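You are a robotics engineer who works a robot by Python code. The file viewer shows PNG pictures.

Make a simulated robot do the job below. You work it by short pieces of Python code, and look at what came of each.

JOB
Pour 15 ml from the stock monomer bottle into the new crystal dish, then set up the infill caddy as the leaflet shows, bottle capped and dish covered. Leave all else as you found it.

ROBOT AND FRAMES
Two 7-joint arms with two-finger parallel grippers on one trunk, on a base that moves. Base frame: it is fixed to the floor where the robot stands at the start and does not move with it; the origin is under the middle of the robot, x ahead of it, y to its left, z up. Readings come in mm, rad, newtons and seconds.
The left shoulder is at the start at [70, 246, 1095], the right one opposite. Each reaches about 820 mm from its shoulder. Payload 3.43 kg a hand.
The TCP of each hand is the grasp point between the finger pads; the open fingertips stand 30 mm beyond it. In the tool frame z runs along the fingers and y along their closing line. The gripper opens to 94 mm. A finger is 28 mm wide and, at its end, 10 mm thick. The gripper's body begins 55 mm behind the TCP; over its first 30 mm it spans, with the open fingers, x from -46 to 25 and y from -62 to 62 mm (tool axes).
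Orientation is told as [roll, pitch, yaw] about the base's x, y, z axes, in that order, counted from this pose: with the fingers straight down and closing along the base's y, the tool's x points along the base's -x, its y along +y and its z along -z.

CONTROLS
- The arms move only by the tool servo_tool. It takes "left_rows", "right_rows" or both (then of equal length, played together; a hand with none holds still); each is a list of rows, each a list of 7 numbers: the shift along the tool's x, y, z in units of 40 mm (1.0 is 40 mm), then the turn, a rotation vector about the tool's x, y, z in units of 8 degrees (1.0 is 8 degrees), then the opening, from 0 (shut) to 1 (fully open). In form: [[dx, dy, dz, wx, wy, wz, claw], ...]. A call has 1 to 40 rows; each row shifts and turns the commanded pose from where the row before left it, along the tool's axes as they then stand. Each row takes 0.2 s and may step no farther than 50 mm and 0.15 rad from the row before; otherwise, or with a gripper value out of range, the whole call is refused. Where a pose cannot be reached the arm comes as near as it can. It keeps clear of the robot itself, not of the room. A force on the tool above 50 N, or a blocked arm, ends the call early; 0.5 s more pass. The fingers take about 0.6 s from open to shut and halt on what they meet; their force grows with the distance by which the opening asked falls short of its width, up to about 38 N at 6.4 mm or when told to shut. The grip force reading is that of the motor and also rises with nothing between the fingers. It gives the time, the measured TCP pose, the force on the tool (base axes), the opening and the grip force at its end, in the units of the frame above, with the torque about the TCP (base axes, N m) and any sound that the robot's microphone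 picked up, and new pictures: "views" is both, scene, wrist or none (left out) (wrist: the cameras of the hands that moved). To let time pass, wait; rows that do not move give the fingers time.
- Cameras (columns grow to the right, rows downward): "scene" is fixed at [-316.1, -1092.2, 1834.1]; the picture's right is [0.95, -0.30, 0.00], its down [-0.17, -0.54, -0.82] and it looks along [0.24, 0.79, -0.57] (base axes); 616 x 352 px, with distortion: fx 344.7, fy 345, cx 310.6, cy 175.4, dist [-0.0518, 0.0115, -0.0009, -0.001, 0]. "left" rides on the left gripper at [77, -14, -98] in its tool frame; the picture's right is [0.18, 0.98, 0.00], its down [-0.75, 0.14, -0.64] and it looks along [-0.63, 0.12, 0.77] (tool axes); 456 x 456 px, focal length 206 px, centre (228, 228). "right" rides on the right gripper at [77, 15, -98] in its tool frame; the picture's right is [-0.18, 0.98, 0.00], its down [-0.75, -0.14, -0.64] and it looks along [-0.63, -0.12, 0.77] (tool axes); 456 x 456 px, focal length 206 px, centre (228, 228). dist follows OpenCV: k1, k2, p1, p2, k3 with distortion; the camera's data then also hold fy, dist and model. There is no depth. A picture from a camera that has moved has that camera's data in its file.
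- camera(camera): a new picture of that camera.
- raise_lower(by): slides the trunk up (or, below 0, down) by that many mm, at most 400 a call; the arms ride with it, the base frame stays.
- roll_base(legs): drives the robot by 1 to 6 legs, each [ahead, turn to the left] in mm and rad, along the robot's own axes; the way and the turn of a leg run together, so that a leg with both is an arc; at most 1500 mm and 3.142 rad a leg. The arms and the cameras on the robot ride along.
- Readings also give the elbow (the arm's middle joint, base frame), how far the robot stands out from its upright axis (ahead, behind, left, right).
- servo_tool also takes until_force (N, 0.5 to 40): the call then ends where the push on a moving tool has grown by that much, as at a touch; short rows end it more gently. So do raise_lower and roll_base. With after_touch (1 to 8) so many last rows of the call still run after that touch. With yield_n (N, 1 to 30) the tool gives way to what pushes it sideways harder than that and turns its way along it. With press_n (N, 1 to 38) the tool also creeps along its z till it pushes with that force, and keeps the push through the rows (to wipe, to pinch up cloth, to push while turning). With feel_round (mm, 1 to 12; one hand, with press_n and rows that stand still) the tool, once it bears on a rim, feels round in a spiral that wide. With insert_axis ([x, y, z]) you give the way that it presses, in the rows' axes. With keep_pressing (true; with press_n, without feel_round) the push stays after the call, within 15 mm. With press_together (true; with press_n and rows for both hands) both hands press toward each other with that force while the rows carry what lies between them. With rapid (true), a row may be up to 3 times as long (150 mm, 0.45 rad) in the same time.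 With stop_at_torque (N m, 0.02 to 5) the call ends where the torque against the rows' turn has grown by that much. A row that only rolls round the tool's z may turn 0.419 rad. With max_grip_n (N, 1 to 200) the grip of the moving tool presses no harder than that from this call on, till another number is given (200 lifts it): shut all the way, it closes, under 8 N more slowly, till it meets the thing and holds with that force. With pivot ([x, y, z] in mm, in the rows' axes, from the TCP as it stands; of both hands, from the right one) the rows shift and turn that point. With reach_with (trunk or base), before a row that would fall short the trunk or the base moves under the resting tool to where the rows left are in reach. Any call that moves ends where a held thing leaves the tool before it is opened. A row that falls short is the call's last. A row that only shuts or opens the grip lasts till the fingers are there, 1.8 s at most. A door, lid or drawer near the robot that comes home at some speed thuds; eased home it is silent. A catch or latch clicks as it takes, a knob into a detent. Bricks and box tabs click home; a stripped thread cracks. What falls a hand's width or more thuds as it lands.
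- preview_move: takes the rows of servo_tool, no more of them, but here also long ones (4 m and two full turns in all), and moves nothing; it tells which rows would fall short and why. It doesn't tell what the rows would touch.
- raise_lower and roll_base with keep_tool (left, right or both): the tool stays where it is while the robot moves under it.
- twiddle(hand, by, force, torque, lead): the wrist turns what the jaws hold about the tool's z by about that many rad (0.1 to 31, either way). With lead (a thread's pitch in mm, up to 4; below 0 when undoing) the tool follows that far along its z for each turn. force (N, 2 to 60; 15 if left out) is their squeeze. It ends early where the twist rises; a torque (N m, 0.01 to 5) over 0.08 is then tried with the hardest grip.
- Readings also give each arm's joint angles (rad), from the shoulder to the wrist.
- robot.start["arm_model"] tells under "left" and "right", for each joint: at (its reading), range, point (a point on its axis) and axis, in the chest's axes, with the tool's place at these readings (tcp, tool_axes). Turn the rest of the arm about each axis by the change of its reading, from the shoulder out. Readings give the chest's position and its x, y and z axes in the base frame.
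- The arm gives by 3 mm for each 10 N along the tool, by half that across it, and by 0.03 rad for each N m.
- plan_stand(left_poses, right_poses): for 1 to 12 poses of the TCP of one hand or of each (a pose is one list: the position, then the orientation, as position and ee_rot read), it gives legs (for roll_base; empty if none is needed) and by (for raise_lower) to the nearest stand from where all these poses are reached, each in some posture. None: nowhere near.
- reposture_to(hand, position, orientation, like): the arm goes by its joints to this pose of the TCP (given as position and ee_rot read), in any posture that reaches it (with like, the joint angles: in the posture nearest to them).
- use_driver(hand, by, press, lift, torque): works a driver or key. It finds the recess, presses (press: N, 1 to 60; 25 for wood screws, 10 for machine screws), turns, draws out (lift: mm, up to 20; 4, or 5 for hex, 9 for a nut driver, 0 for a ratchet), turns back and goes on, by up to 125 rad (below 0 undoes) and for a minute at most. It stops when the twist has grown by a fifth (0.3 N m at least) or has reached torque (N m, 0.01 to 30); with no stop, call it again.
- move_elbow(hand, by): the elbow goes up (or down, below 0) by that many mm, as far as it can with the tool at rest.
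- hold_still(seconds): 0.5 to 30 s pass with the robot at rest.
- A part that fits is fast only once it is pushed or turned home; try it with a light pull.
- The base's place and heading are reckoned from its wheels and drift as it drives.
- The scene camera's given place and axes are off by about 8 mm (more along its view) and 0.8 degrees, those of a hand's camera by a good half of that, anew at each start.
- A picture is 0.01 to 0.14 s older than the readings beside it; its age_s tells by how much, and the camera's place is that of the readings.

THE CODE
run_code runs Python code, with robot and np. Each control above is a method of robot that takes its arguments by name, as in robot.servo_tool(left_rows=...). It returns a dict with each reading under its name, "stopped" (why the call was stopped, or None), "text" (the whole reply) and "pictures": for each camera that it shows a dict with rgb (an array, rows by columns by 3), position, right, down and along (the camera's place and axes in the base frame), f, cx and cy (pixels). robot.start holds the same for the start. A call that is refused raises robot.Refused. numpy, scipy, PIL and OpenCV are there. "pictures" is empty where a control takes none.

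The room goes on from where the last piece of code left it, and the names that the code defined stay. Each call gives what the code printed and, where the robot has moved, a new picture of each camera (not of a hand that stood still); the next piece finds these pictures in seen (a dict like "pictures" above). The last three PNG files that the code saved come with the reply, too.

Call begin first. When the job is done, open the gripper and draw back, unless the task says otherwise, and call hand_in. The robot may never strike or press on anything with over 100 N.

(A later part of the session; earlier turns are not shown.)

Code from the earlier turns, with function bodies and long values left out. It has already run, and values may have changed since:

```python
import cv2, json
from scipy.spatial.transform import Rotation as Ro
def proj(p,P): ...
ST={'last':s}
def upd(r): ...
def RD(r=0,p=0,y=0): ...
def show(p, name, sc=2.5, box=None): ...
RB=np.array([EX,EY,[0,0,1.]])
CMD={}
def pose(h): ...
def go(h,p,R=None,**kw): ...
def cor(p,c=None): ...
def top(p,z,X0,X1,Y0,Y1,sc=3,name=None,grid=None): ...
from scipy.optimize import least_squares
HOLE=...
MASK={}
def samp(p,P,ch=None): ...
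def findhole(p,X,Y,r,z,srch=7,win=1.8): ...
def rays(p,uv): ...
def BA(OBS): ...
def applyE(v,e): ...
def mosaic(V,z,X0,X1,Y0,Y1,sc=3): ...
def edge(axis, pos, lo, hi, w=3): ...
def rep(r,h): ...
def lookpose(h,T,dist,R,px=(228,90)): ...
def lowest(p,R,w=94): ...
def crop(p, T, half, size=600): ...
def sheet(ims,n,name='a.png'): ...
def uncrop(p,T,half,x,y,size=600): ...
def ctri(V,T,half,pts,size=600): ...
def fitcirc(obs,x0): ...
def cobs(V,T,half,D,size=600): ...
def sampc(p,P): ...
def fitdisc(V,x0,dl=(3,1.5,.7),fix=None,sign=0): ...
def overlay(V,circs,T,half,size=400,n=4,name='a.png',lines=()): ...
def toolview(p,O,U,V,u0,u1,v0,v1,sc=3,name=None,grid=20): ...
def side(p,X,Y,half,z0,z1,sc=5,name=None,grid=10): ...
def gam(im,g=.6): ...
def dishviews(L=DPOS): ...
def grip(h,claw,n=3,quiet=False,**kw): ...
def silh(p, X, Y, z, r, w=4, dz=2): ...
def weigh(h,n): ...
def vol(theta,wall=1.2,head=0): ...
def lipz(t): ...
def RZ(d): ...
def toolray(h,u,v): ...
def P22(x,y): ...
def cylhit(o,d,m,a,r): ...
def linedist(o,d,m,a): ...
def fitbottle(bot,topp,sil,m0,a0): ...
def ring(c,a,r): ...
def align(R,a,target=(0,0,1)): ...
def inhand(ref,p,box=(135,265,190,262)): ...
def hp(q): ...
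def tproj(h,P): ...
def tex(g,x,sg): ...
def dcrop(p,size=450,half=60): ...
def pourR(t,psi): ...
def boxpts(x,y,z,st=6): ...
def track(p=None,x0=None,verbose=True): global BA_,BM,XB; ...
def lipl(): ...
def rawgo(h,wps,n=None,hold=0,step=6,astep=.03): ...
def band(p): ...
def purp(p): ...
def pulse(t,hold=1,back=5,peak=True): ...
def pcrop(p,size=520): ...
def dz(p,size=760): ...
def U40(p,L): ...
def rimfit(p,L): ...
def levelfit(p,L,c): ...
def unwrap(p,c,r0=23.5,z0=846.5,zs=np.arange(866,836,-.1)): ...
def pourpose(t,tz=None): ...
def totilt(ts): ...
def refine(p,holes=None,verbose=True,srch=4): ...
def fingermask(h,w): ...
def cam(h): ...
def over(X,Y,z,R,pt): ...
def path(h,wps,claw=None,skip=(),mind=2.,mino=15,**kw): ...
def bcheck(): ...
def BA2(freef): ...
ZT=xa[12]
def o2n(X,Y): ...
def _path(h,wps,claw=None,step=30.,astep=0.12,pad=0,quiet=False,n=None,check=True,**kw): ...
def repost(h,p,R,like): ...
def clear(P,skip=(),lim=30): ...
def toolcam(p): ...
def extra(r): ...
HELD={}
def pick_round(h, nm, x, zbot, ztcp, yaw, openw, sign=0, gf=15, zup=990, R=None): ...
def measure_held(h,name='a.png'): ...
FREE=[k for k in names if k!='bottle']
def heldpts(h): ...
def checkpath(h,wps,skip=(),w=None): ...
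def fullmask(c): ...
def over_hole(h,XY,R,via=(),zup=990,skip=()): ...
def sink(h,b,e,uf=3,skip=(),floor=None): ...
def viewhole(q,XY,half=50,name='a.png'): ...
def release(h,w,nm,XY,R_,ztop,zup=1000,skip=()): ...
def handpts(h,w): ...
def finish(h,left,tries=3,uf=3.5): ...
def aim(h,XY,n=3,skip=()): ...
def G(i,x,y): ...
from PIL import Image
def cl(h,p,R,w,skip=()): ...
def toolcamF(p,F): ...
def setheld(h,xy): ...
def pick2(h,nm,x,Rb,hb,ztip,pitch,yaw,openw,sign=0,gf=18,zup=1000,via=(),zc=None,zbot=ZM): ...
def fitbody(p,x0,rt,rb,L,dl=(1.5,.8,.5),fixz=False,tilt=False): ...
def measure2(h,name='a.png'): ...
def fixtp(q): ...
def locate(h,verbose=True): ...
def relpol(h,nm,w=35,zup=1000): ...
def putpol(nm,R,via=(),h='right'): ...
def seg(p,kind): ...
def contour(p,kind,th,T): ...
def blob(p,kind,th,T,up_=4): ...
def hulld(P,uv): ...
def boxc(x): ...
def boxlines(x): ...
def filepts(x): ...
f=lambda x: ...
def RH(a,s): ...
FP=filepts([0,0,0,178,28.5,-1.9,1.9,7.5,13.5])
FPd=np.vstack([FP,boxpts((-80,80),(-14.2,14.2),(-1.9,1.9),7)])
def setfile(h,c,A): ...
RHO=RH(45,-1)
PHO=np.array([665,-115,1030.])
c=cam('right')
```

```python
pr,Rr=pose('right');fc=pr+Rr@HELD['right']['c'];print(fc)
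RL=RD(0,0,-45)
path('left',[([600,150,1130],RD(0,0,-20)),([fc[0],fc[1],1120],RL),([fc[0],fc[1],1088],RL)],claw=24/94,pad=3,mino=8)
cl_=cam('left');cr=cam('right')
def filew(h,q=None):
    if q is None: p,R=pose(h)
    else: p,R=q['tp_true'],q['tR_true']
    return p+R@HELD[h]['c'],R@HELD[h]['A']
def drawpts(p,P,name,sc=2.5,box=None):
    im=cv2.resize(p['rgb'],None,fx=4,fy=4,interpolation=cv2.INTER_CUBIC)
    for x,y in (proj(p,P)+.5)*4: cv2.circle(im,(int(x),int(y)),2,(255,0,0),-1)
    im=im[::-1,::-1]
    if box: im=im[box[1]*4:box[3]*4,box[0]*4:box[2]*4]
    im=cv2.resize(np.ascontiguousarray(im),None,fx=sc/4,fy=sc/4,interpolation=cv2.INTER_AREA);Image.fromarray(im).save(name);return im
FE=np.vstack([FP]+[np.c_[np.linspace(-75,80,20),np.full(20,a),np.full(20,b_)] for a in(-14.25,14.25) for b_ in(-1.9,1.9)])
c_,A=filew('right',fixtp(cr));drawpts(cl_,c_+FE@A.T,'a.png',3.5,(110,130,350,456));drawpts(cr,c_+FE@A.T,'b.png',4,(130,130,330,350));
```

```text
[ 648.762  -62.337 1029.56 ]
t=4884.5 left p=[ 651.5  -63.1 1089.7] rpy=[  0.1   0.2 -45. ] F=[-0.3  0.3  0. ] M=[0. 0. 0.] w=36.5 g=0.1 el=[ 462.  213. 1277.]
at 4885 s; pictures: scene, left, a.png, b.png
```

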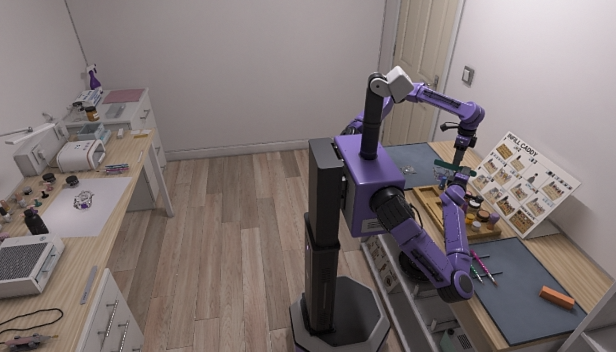

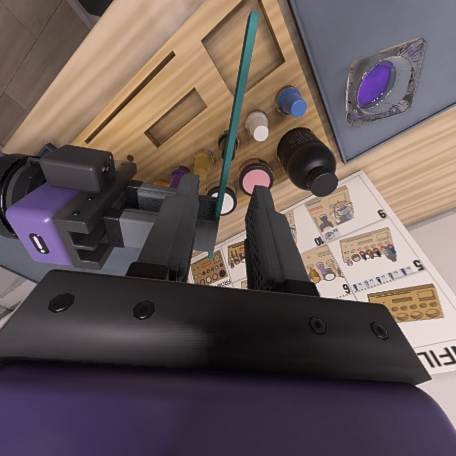

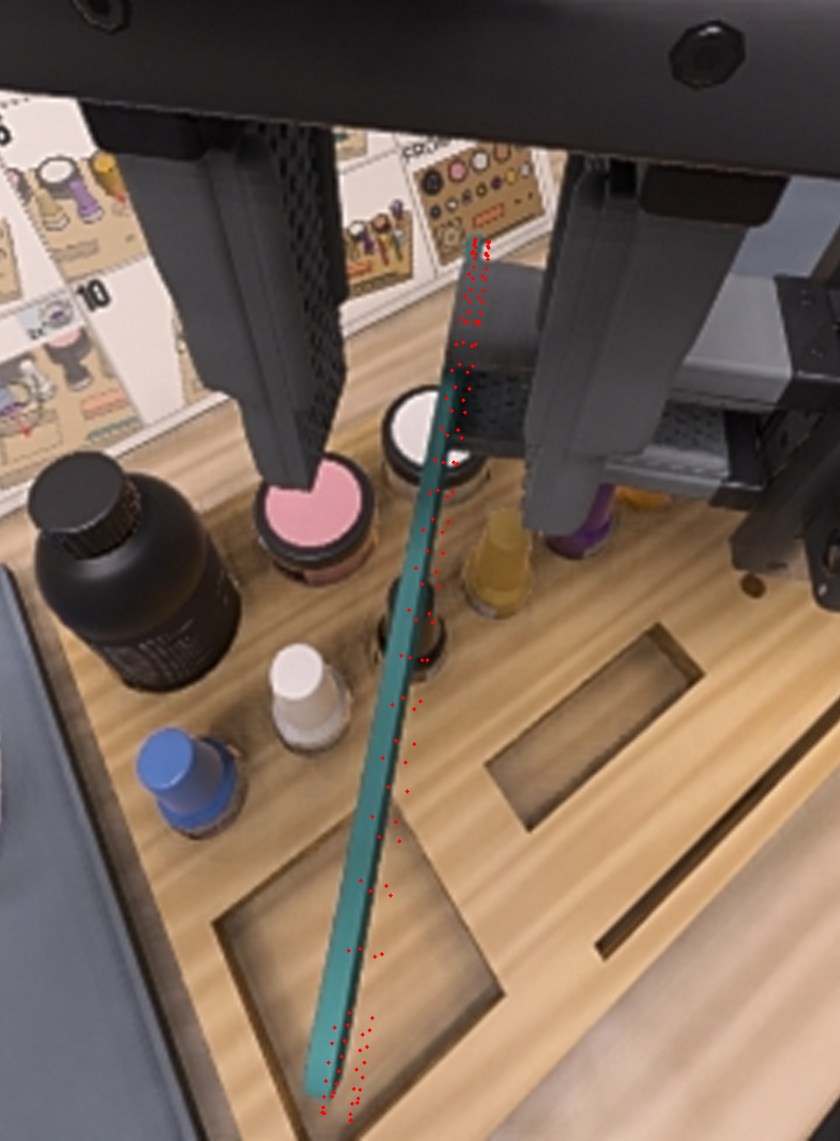

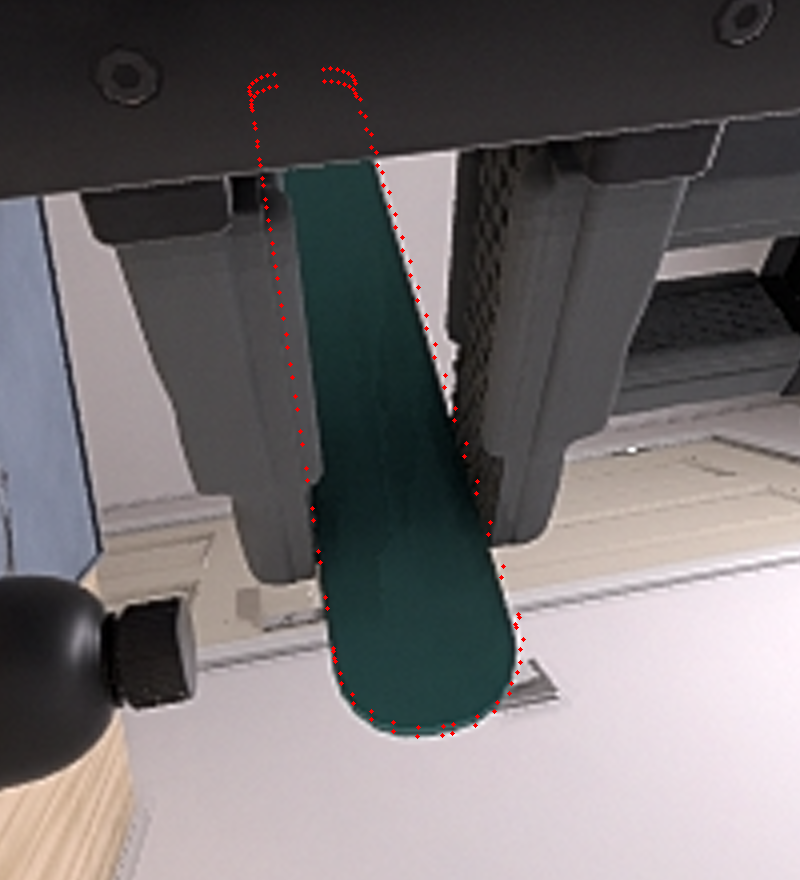

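```python
grip('left',24/94,4)
cl_=fixtp(cam('left'));cr=fixtp(cam('right'))
c_,A=filew('right',cr)
def fitfile(p,c_,A,sig,keep=None,th=.14,T=None):
    cb=blob(p,'teal',th,c_+A@[40,0,0] if T is None else T)
    if cb is None:
        s=seg(p,'teal')>th;n,l=cv2.connectedComponents(s.astype(np.uint8));k=np.argmax(np.bincount(l[l>0]));yy,xx=np.nonzero(l==k);j=np.argmax(cv2.distanceTransform((l==k).astype(np.uint8),cv2.DIST_L2,3)[yy,xx])
        d=rays(p,np.array([[xx[j],yy[j]]],float))[0];cb=blob(p,'teal',th,p['position']+100*d)
    if keep is not None: cb=cb[keep(cb)]
    sig=np.array(sig,float)
    def mod(e): return c_+A@e[:3],A@Ro.from_rotvec(np.radians(e[3:])).as_matrix()
    def f(e):
        c,B=mod(e);return np.r_[hulld(proj(p,c+FP@B.T),cb)/.5/np.sqrt(len(cb)/30),e/sig]
    s_=least_squares(f,np.zeros(6),loss='soft_l1',f_scale=.5);print('file fit',s_.x.round(2),len(cb),'res',np.median(abs(hulld(proj(p,mod(s_.x)[0]+FP@mod(s_.x)[1].T),cb))).round(2));return mod(s_.x)
c2,A2=fitfile(cl_,c_,A,[2,1.5,3,1,1,.5],keep=lambda cb:cb[:,1]<190)
drawpts(cl_,c2+FE@A2.T,'a.png',3.5,(110,130,350,456))
print('in left tool frame',cl_['tR_true'].T@(c2-cl_['tp_true']),cl_['tR_true'].T@A2)
```

```text
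t=4886.0 left p=[ 652.1  -63.2 1090.1] rpy=[  0.1   0.1 -45. ] F=[-0.2  0.4  0.1] M=[ 0.01 -0.01  0.  ] w=23.7 g=0.0 el=[ 463.  210. 1276.] 
file fit [-1.25  0.14 -2.51 -2.95  0.38  0.01] 484 res 0.18
in left tool frame [ 1.902 -0.321 60.111] [[ 1.    -0.    -0.   ]
 [-0.     0.051 -0.999]
 [ 0.     0.999  0.051]]
at 4886 s; pictures: scene, left, a.png
```

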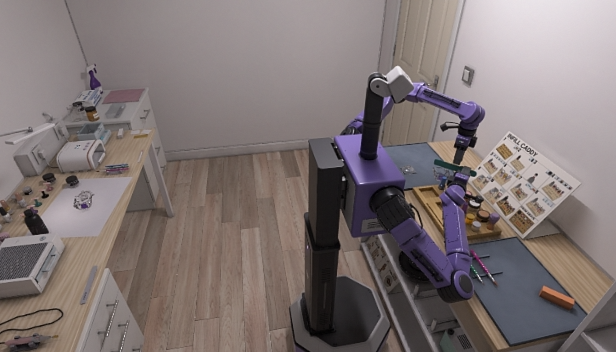

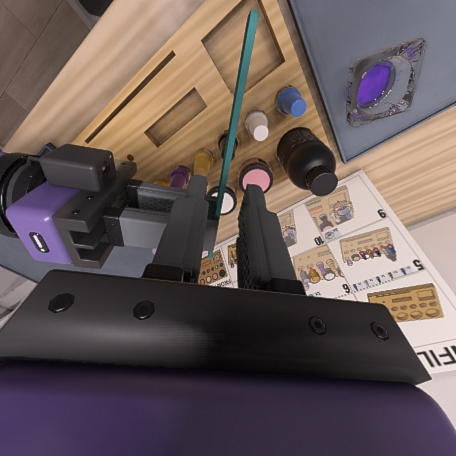

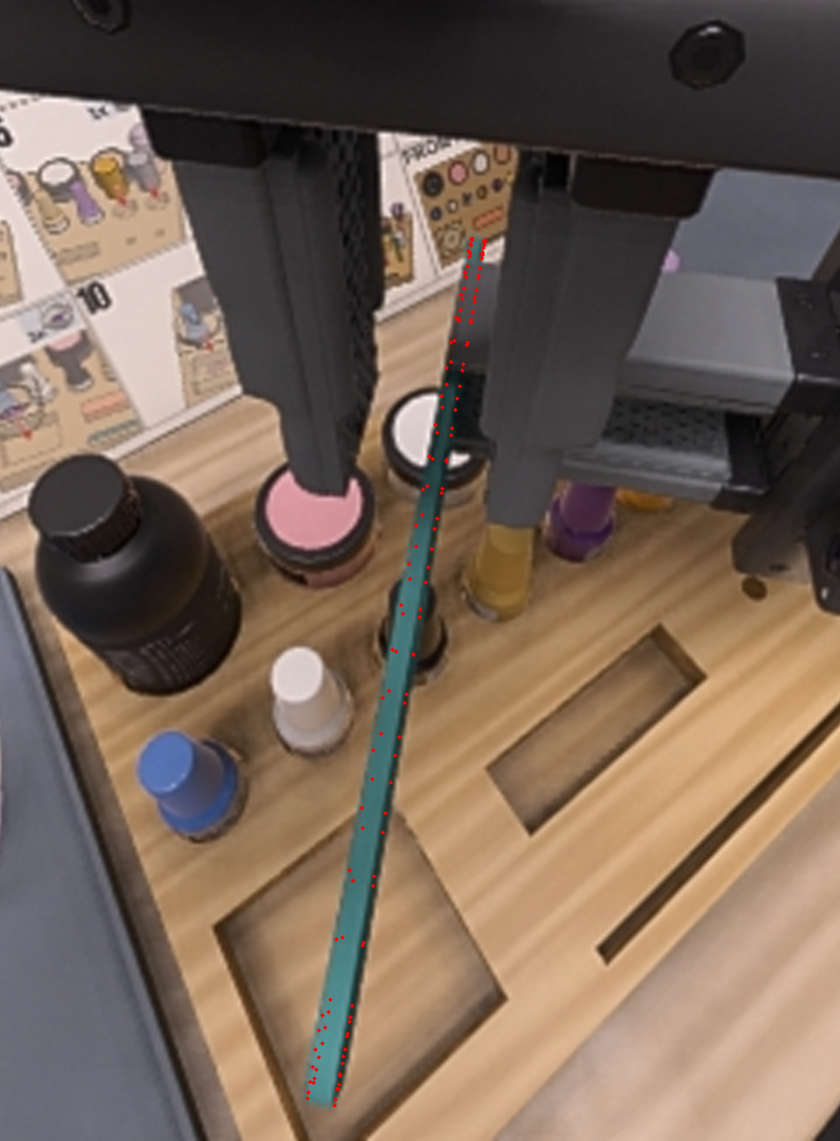

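```python
print(CMD['left'][0],cl_['tp_true'])
tgt=cl_['tp_true']+cl_['tR_true']@[1.9,-.8,24.8];print(tgt)
Hs=HELD.pop('right')
r=go('left',tgt,RL,step=4,until_force=3,pad=2,mino=8)
HELD['right']=Hs
grip('left',10/94,5)
cl_=fixtp(cam('left'));cr=fixtp(cam('right'))
c_,A=filew('right',cr)
c2,A2=fitfile(cl_,c_,A,[2,1.5,3,.3,1,.5],keep=lambda cb:cb[:,1]<170)
print('in left tool frame',cl_['tR_true'].T@(c2-cl_['tp_true']),cl_['tR_true'].T@A2)
show(cl_,'a.png',6,(160,180,300,330));show(cr,'b.png',6,(160,150,300,300))
```

```text
[ 649.318  -62.483 1088.34 ] [ 652.335  -62.729 1090.336]
[ 650.429  -61.877 1065.538]
t=4887.8 left p=[ 651.8  -62.1 1066.9] rpy=[  0.1   0.2 -45. ] F=[-0.1  1.6  0.2] M=[ 0.04  0.01 -0.02] w=23.7 g=0.1 el=[ 467.  217. 1267.] 
t=4889.8 left p=[ 652.3  -62.3 1066.4] rpy=[  0.1   0.2 -45. ] F=[ 0.2 -0.5  0.1] M=[-0.    0.02  0.01] w=11.7 g=0.0 el=[ 467.  216. 1269.] 
file fit [-0.85  0.41 -2.42 -2.49  0.21  0.08] 448 res 0.19
in left tool frame [ 2.411 -1.166 37.452] [[ 1.    -0.003 -0.   ]
 [ 0.     0.042 -0.999]
 [ 0.003  0.999  0.042]]
at 4890 s; pictures: scene, left, a.png, b.png
```

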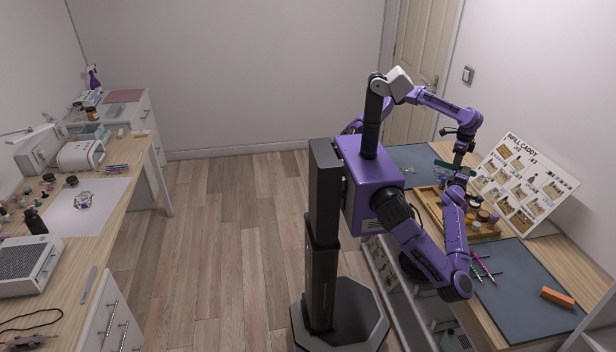

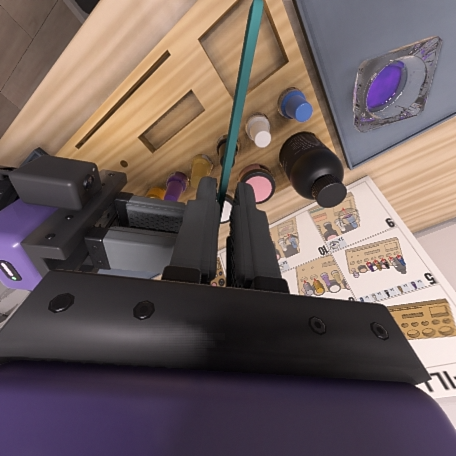

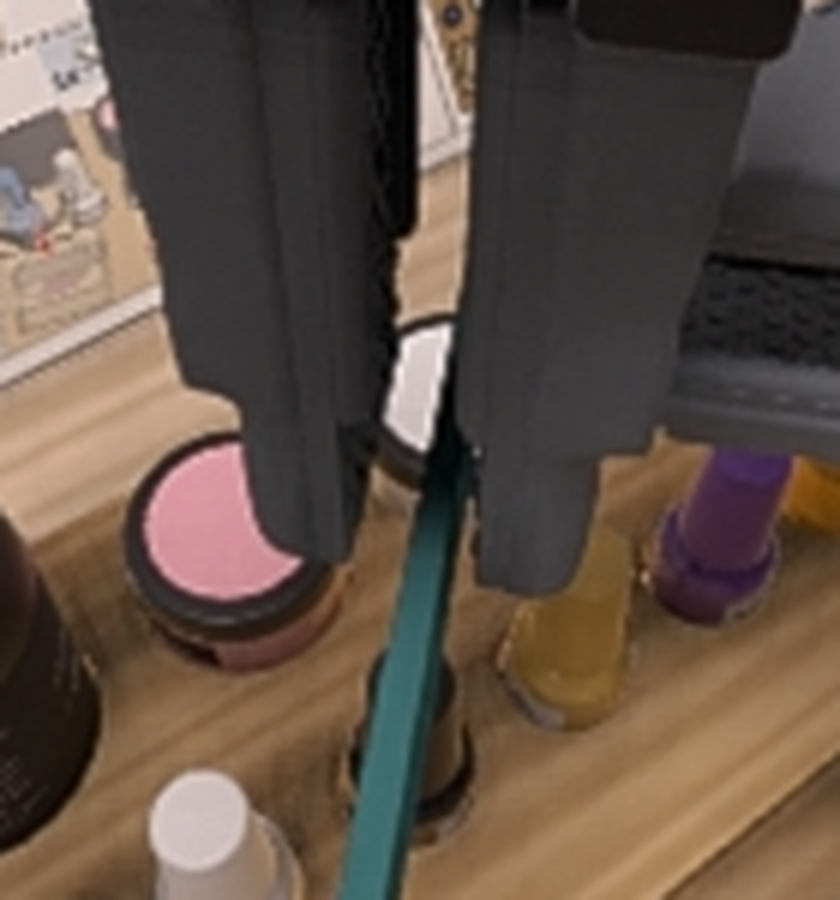

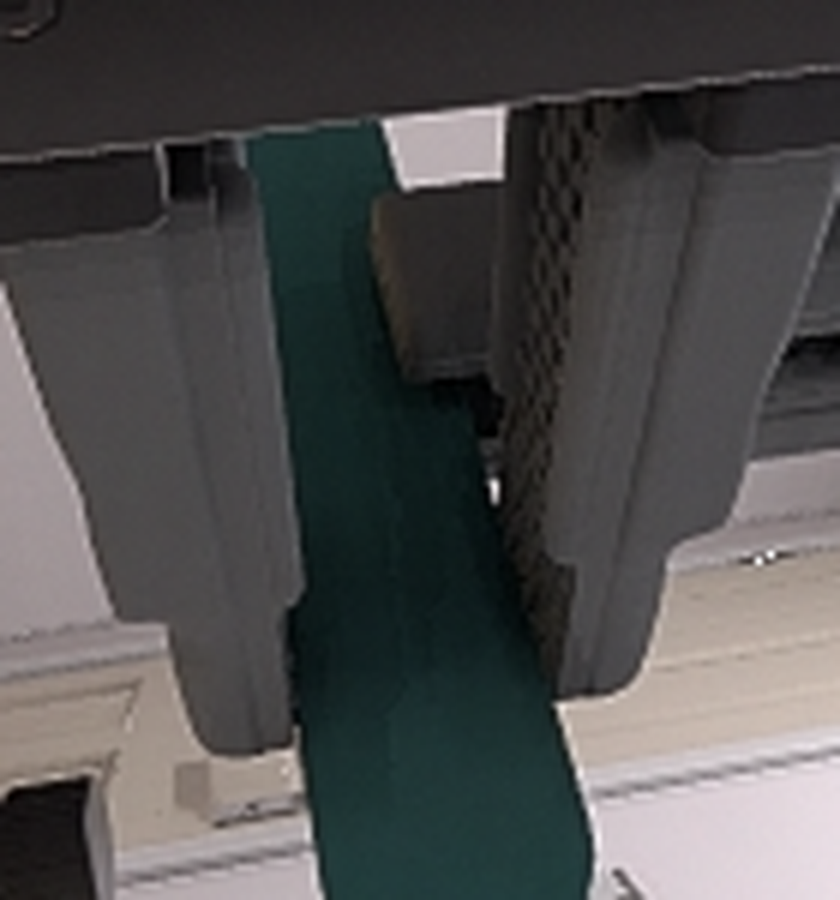

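```python
Hs=HELD.pop('right')
tgt=cl_['tp_true']+cl_['tR_true']@[1.,-1.3,2.0]
d=tgt-cl_['tp_true'];print(d,CMD['left'][0],tgt)
r=go('left',CMD['left'][0]+d,RL,step=1.5,pad=3,mino=8)
HELD['right']=Hs
cl_=fixtp(cam('left'));cr=fixtp(cam('right'))
c_,A=filew('right',cr)
c2,A2=fitfile(cl_,c_,A,[2,1.5,3,.3,1,.5],keep=lambda cb:cb[:,1]<170)
print('in left tool frame',cl_['tR_true'].T@(c2-cl_['tp_true']))
show(cl_,'a.png',6,(160,180,300,330));show(cr,'b.png',6,(160,150,300,300))
```

```text
[-1.628 -0.203 -1.999] [ 650.709  -61.926 1065.81 ] [ 651.359  -62.472 1065.402]
t=4891.4 left p=[ 652.1  -63.3 1064.2] rpy=[ -0.1  -0.1 -45.1] F=[1.3 0.2 0.3] M=[0.02 0.   0.  ] w=11.6 g=0.1 el=[ 467.  217. 1267.] 
file fit [-1.24  0.57 -1.53 -2.67  0.43  0.09] 454 res 0.15
in left tool frame [ 1.219  0.499 34.252]
at 4891 s; pictures: scene, a.png, b.png
```

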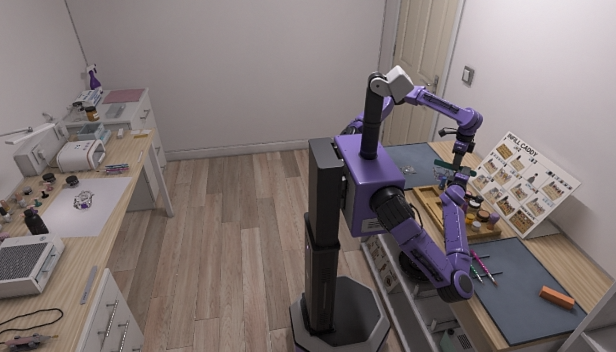

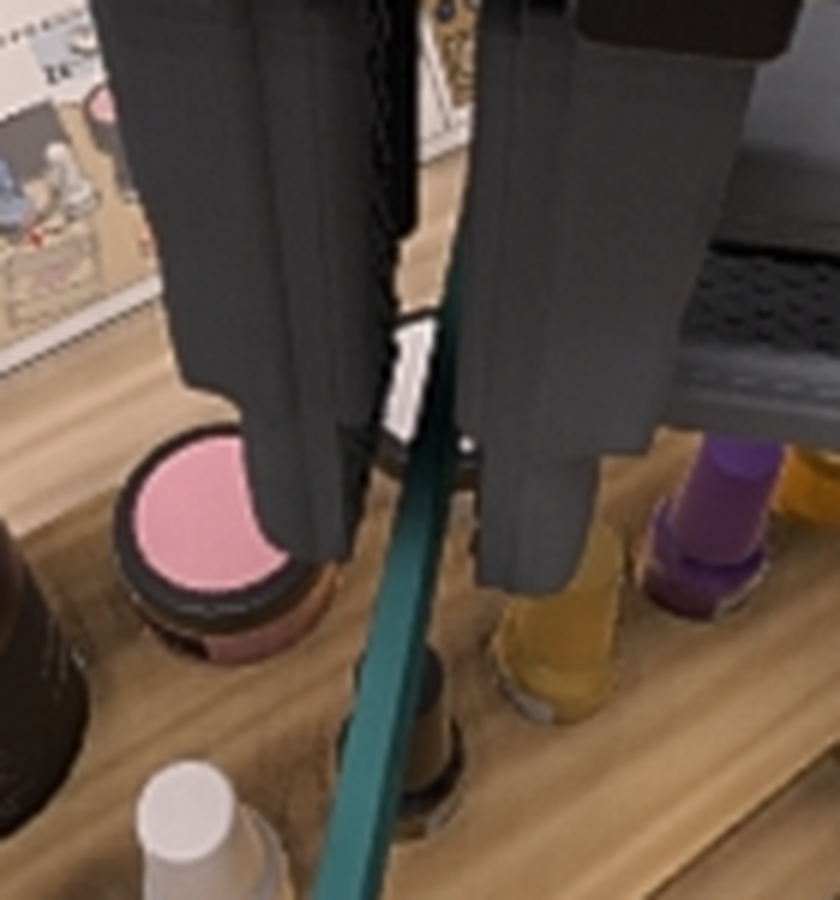

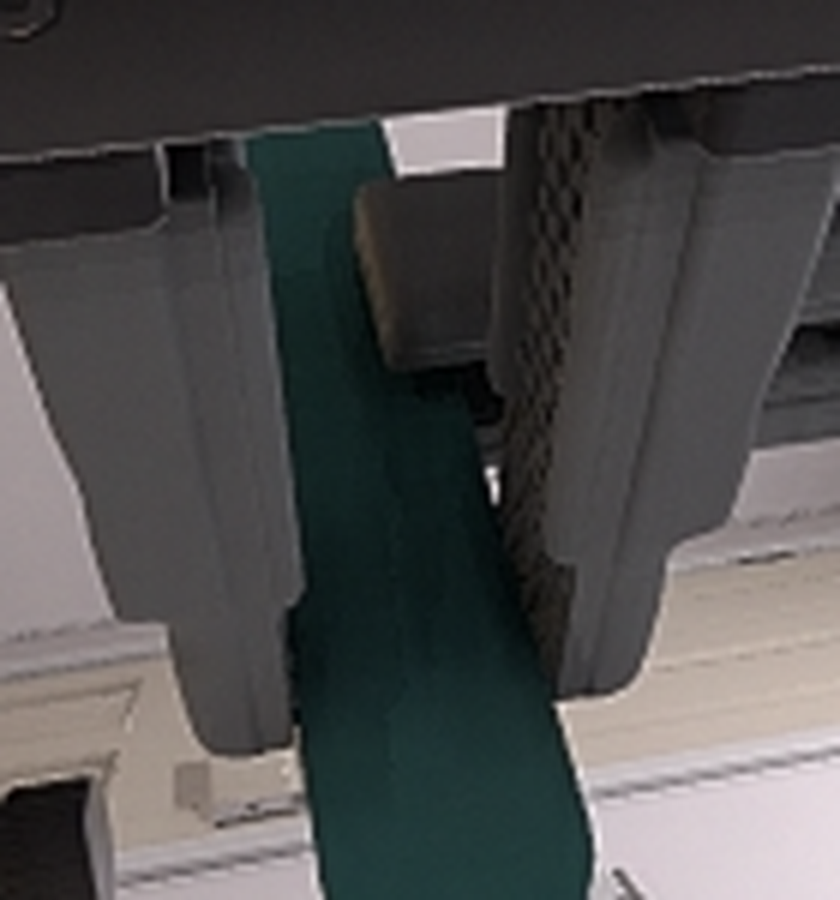

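```python
r=grip('left',0,7,max_grip_n=20)
r=upd(robot.hold_still(seconds=1));print(RB@r['left_mean force'],RB@r['right_mean force'],r['left_grip_width'],r['left_gripper_force'],r['right_grip_width'])
cl_=fixtp(cam('left'));cr=fixtp(cam('right'));show(cl_,'a.png',6,(160,180,300,330));show(cr,'b.png',6,(160,150,300,300))
```

```text
t=4893.4 left p=[ 652.3  -63.4 1064.7] rpy=[ -0.2   0.1 -45. ] F=[-0.8 -0.9  0.3] M=[ 0.01 -0.01  0.03] w=3.4 g=17.9 el=[ 466.  219. 1268.] 
[-0.372  0.156  0.24 ] [ 0.442  0.014 -0.18 ] 3.4 17.1 27.1
at 4894 s; pictures: scene, left, a.png, b.png
```

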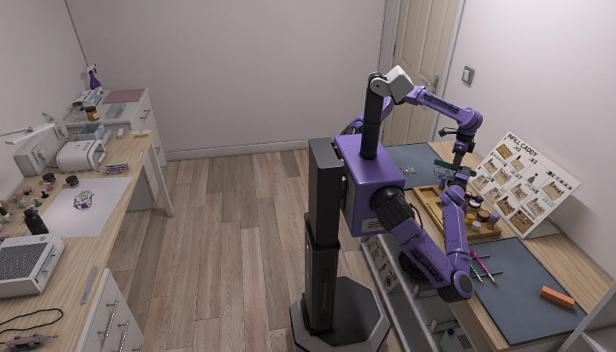

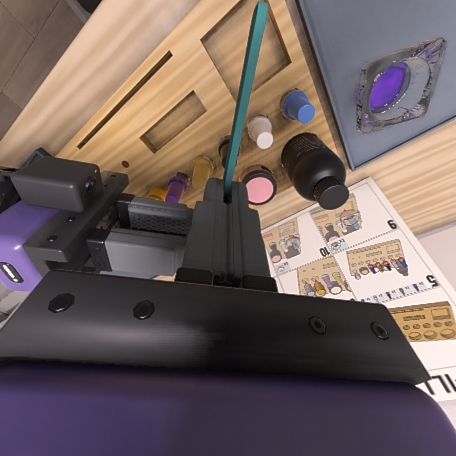

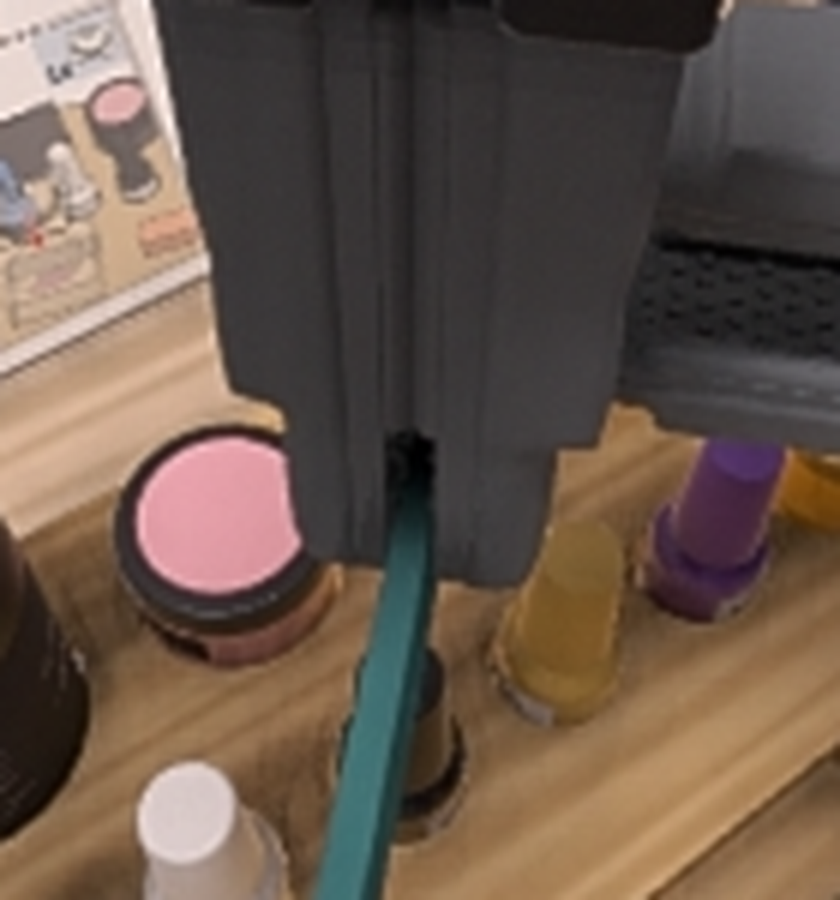

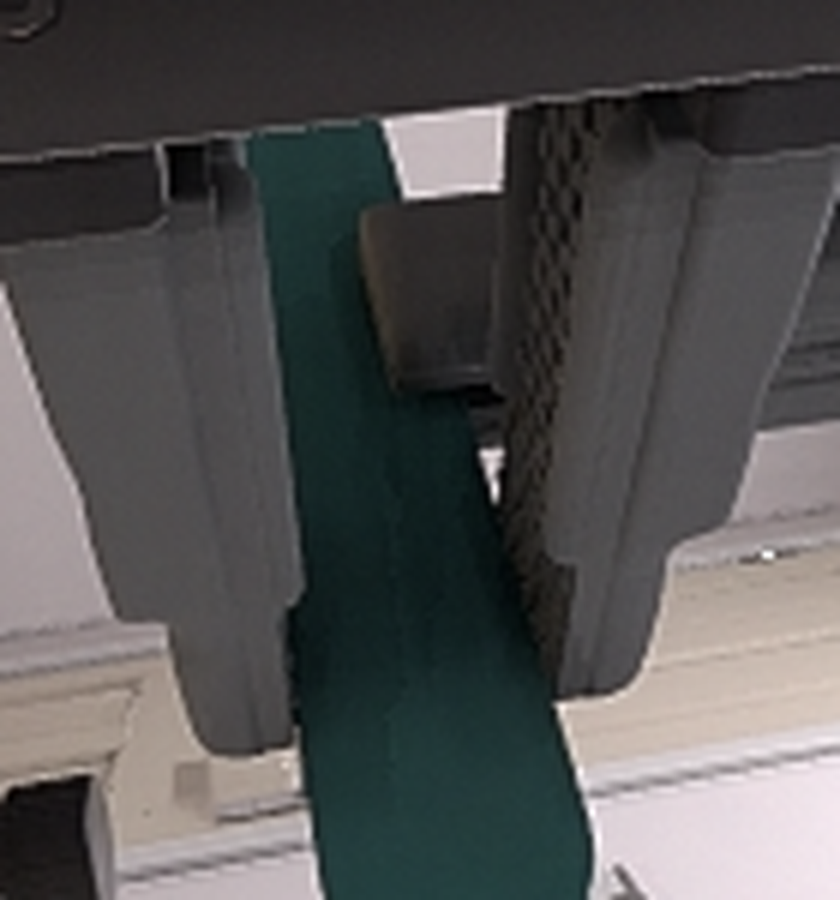

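```python
r=upd(robot.servo_tool(left_rows=[[.03,0,0,0,0,0,0]]+[[0,0,0,0,0,0,0]]*5));print(RB@r['left_mean force'],RB@r['right_wrist_force'],r['stopped'])
r=upd(robot.servo_tool(left_rows=[[-.03,0,0,0,0,0,0]]+[[0,0,0,0,0,0,0]]*5));print(RB@r['left_mean force'],RB@r['right_wrist_force'],r['stopped'])
```

```text
[ 1.938 -1.837  0.01 ] [-2.377  2.126 -0.7  ] None
[ 0.431 -1.297 -0.15 ] [-0.481  1.452  0.5  ] None
at 4897 s; pictures: scene
```

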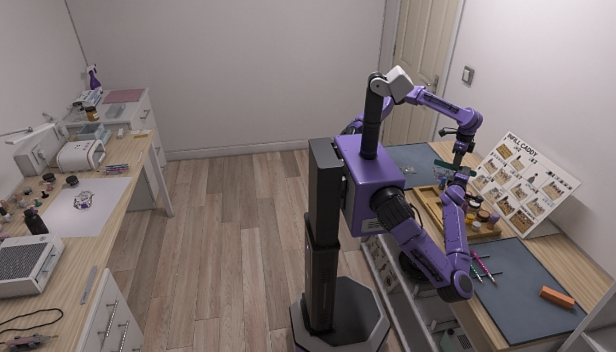

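```python
cl_=fixtp(cam('left'));cr=fixtp(cam('right'));c_,A=filew('right',cr)
grip('right',70/94,6);HELD.pop('right')
go('right',CMD['right'][0]-22*RHO[:,2]+10*RHO[:,0],None,step=6,pad=2,mino=8)
setfile('left',[1.2,0.,34.5],np.array([[1.,0,0],[0,0,-1],[0,1,0]]))
cl_=fixtp(cam('left'));cr=fixtp(cam('right'));c_,A=filew('left',cl_)
c2,A2=fitfile(cl_,c_,A,[2,1,3,.2,1,.5],keep=lambda cb:cb[:,1]<170)
print('in left tool frame',cl_['tR_true'].T@(c2-cl_['tp_true']),cl_['tR_true'].T@A2)
drawpts(cl_,c2+FE@A2.T,'a.png',3.5,(110,200,350,456));drawpts(cr,c2+FE@A2.T,'b.png',4,(130,130,330,350));
```

```text
t=4898.8 right p=[ 662.8 -115.3 1029.5] rpy=[-90.1  -0.  135. ] F=[ 0.5 -0.1  0. ] M=[-0.02 -0.01  0.  ] w=69.5 g=0.0 el=[ 404. -542.  924.] 
t=4900.3 right p=[ 656.  -136.8 1029.8] rpy=[-90.1  -0.1 135. ] F=[-0.2  1.2  0.1] M=[ 0.02 -0.01  0.  ] w=69.5 g=0.1 el=[ 384. -564.  935.] 
file fit [ 0.04  0.27 -0.36 -2.84  0.25  0.11] 455 res 0.16
in left tool frame [ 1.242  0.365 34.769] [[ 1.    -0.002  0.004]
 [ 0.004  0.05  -0.999]
 [ 0.002  0.999  0.05 ]]
at 4900 s; pictures: scene, right, a.png, b.png
```

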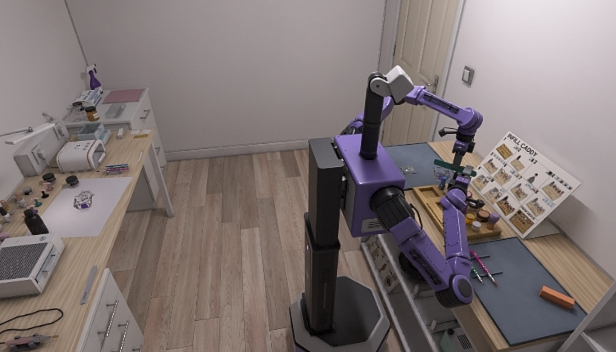

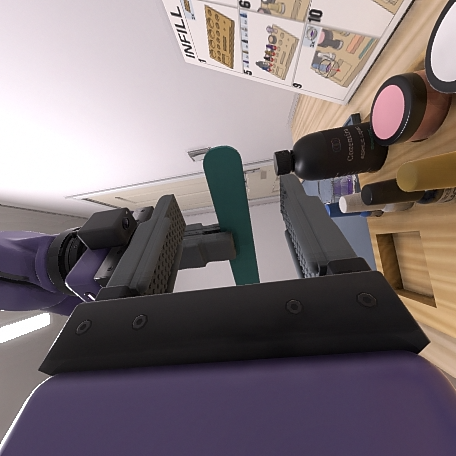

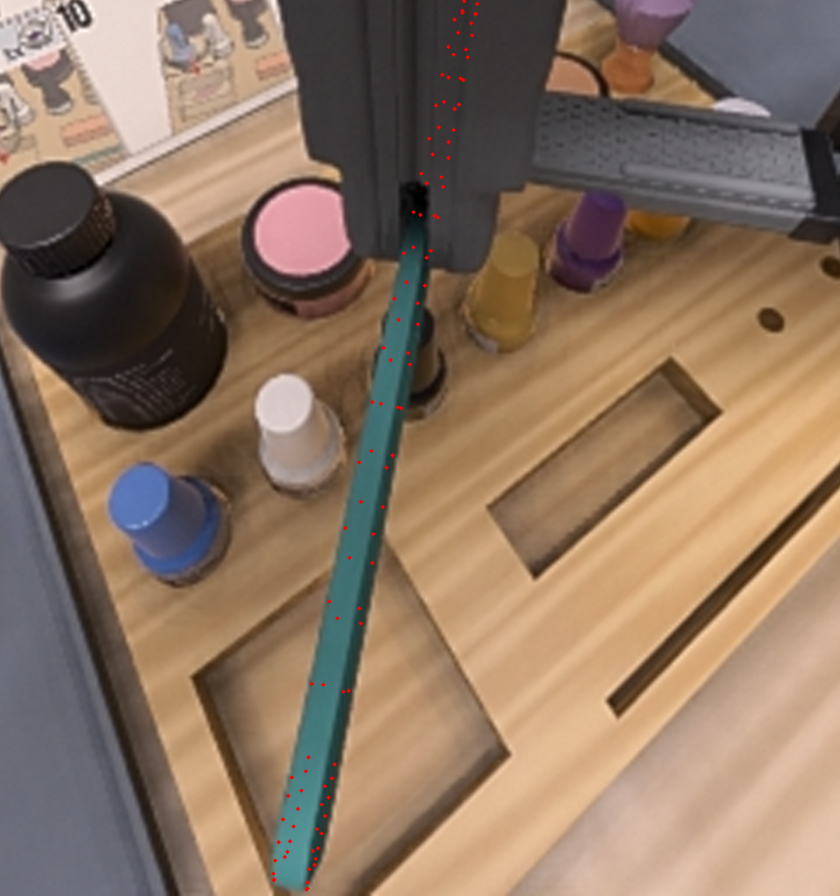

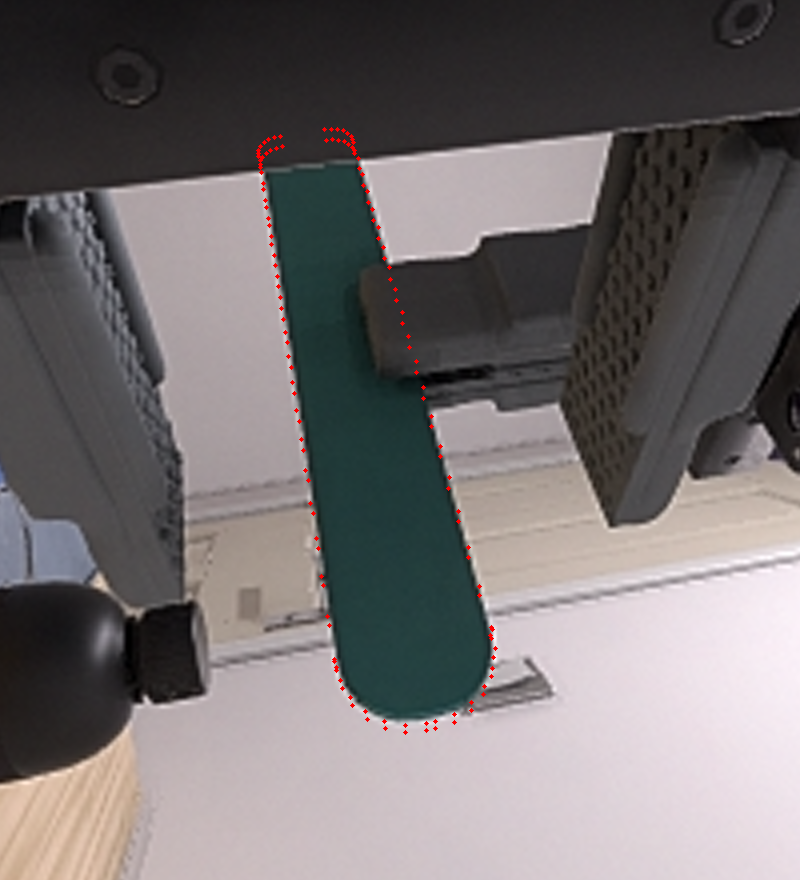

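```python
setfile('left',[1.2,-.2,34.7],RZ(.2)@np.array([[1.,0,0],[0,0,-1],[0,1,0]]))
path('left',[(CMD['left'][0]+[12,12,0],None),([640,60,1110],None)],step=15,quiet=True,mino=8)
path('right',[([690,-230,1050],RD(0,-90,45)),([630,-430,1040],RD(0,-30,45)),([600,-400,1020],RD(0,0,70))],step=25,astep=.1,pad=1)
print(ST['last']['right_joint angles'])
RS=RD(0,0,-90.06);SC=np.array([554.87,-158.6])
t=np.array([*SC,ZT+14.25+20])-RS@HELD['left']['c']
path('left',[([570,-100,1050],RS),([t[0],t[1],1000],RS),(t,RS)],step=20,pad=3)
q=locate('left');c_,A=filew('left',q);print(c_,A[:,0])
slot=np.array([[554.96+s*2.675+(554.77-554.96)*k,-68.3-180.6*k,ZT] for s in(-1,1) for k in np.linspace(0,1,30)])
drawpts(q,np.vstack([slot]),'a.png',3.5,(110,130,350,456));
```

```text
t=4910.5 right p=[ 598.9 -401.1 1020.1] rpy=[-0.2  0.2 70.3] F=[-0.8  1.1  1. ] M=[ 0.01 -0.01  0.  ] w=69.5 g=0.1 el=[ 375. -627. 1104.] 
[1.525, 1.201, 1.962, 2.072, -0.496, -2.412, 0.583]
t=4914.7 left p=[ 556.2 -161.   929.9] rpy=[  0.    0.  -90.2] F=[-0.6  0.7  0.2] M=[-0.04 -0.    0.01] w=3.4 g=17.6 el=[ 518.  164. 1198.] 
no fiducials
[ 557.727 -159.526  894.263] [0.006 1.    0.   ]
at 4915 s; pictures: scene, right, left, a.png
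```

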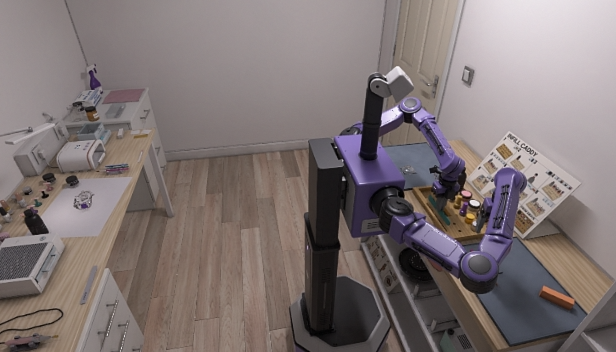

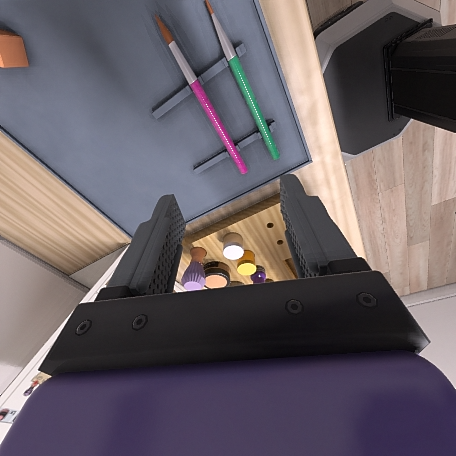

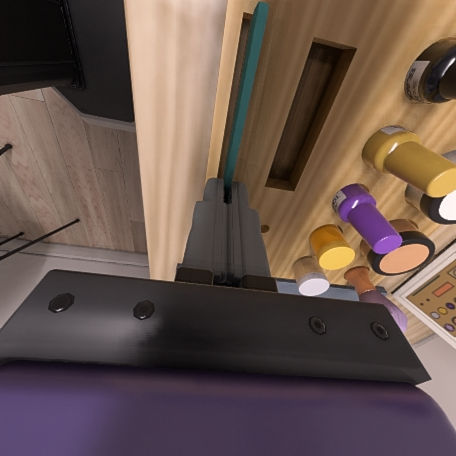

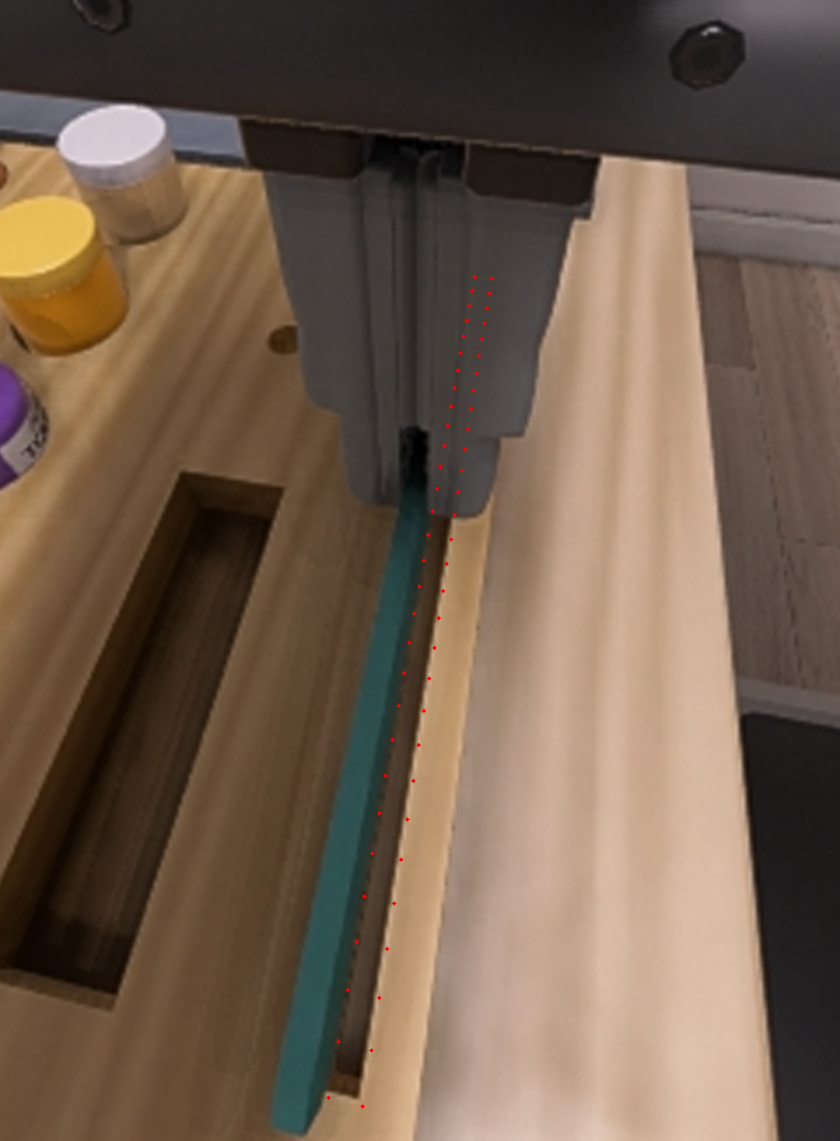

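```python
from scipy.ndimage import gaussian_filter1d
CA=-0.16
def rectedges(cx,cy,wx,wy,a=CA,st=5,m=3):
    R=RZ(a)[:2,:2];P=[];N=[]
    for n,w,l in(((1,0),wx,wy),((-1,0),wx,wy),((0,1),wy,wx),((0,-1),wy,wx)):
        n=np.array(n,float);t=np.array([-n[1],n[0]]);hl=max(l/2-m,.5)
        for s in np.linspace(-hl,hl,max(3,int(2*hl/st)+1)): P.append(np.r_[[cx,cy]+R@(n*w/2+t*s),ZT]);N.append(np.r_[R@n,0])
    return np.array(P),np.array(N)
EDG={'buffer':rectedges(607.63,-119.14,27.1,96.8,st=4),'slot':rectedges(554.87,-158.6,5.35,180.6,-.06),'dish':rectedges(600.92,.25,72.7,72.7)}
FREEP=['buffer','slot','dish']
def edgefind(p,P,N,w,pol=1):
    s=np.arange(-w,w+.01,.1);T=np.cross(N,[0,0,1.])
    G=P[:,None,None]+s[None,:,None,None]*N[:,None,None]+np.linspace(-1,1,3)[None,None,:,None]*T[:,None,None]
    v=sampc(p,G).mean((2,3));ok=np.isfinite(v).all(1)&((P-p['position'])@p['along']>20);v=np.nan_to_num(v)
    d=pol*gaussian_filter1d(v,3,axis=1,order=1,mode='nearest')*10;j=d.argmax(1);g=d[np.arange(len(j)),j]
    ok&=(g>4)&(j>1)&(j<len(s)-2);return ok,P+s[j][:,None]*N
def refine2(p,holes=None,pock=None,verbose=True):
    holes=FREE if holes is None else holes;pock=FREEP if pock is None else pock
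    q=cor(p);P=np.vstack([EDG[k][0] for k in pock]) if pock else np.zeros((0,3));N=np.vstack([EDG[k][1] for k in pock]) if pock else P
    for it,w in enumerate((3.,1.5,1.2)):
        q.pop('fl',None)
        ok,Q=edgefind(q,P,N,w) if pock else (np.zeros(0,bool),P);ue=proj(q,Q[ok]) if ok.any() else np.zeros((0,2));uv=[];idx=[]
        for nm in holes:
            o=findhole(q,*HOLE[nm],ZT,3 if it==0 else 0,1.5 if it==0 else 1.)
            if o is not None: uv.append(o);idx+=[nm]*len(o)
        uv=np.vstack(uv) if uv else np.zeros((0,2));H=np.array([HOLE[k] for k in idx]).reshape(-1,3)
        def f(e):
            qq=applyE(p,e);o=qq['position']
            def hit(u):
                if len(u)==0: return np.zeros((0,3))
                d=rays(qq,u);return o+d*((ZT-o[2])/d[:,2])[:,None]
            return np.r_[(np.hypot(*(hit(uv)[:,:2]-H[:,:2]).T)-H[:,2])/.4,((hit(ue)-P[ok])*N[ok]).sum(1)/.4,e/np.array([1.2,1.2,1.2,.002,.002,.003])]
        s_=least_squares(f,np.zeros(6),loss='cauchy',x_scale=[1,1,1,.003,.003,.003]);q=applyE(p,s_.x)
    q.pop('fl',None)
    if verbose: print(' refine2',p['h'],sorted(set(idx)),'edges',ok.sum(),'med %.2f'%(np.median(abs(s_.fun))*.4),s_.x[:3].round(2),np.degrees(s_.x[3:]).round(2))
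    return q
def locate(h,verbose=True):
    c=cam(h);MASK[h]=fullmask(c);return fixtp(refine2(c,verbose=verbose))
def fileerr(v=True):
    q=locate('left',v);c_,A=filew('left',q);yaw=np.degrees(np.arctan2(-A[0,0],A[1,0]))+.06
    print('  file centre',c_.round(2),'err',(SC-c_[:2]).round(2),'yaw err %.2f'%yaw,'gap %.1f'%(c_[2]-14.25-ZT));return q,c_,yaw
q,c_,yw=fileerr()
drawpts(q,np.vstack([EDG[k][0] for k in FREEP]),'a.png',3.5,(110,130,350,456));
```

```text
refine2 left [] edges 75 med 0.01 [-0.6   0.43  0.32] [0.01 0.01 0.04]
  file centre [ 557.12 -159.09  894.58] err [-2.25  0.49] yaw err -0.23 gap 21.4
at 4915 s; pictures: a.png
```

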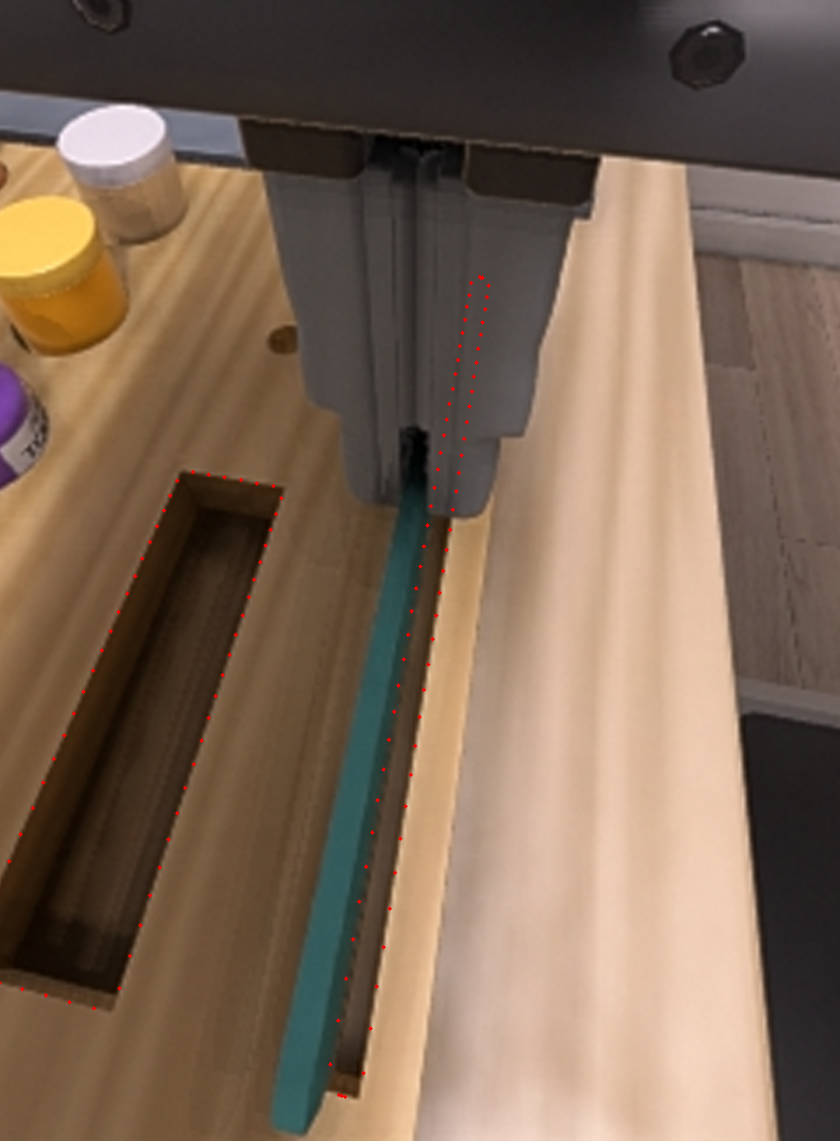

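```python
P=np.vstack([EDG[k][0] for k in FREEP]);N=np.vstack([EDG[k][1] for k in FREEP]);q.pop('fl',None)
ok,Q=edgefind(q,P,N,1.2);print(((Q-P)*N).sum(1)[ok].round(2))
```

```text
[ 0.   0.   0.1  0.1  0.1  0.1  0.   0.   0.   0.   0.   0.   0.1  0.   0.   0.   0.1  0.1  0.   0.   0.   0.1  0.   0.1  0.   0.1  0.   0.   0.1  0.   0.1
  0.1  0.1  0.   0.   0.   0.   0.   0.1  0.1  0.   0.   0.  -0.1  0.   0.  -0.1 -0.1 -0.1 -0.1  0.  -0.1 -0.1  0.   0.1  0.  -0.2 -0.1 -0.1 -0.1 -0.1 -0.1
  0.   0.   0.   0.  -0.1  0.   0.  -0.1  0.   0.1  0.1  0.1  0.1]
at 4915 s; pictures: none, as the robot has not moved
```

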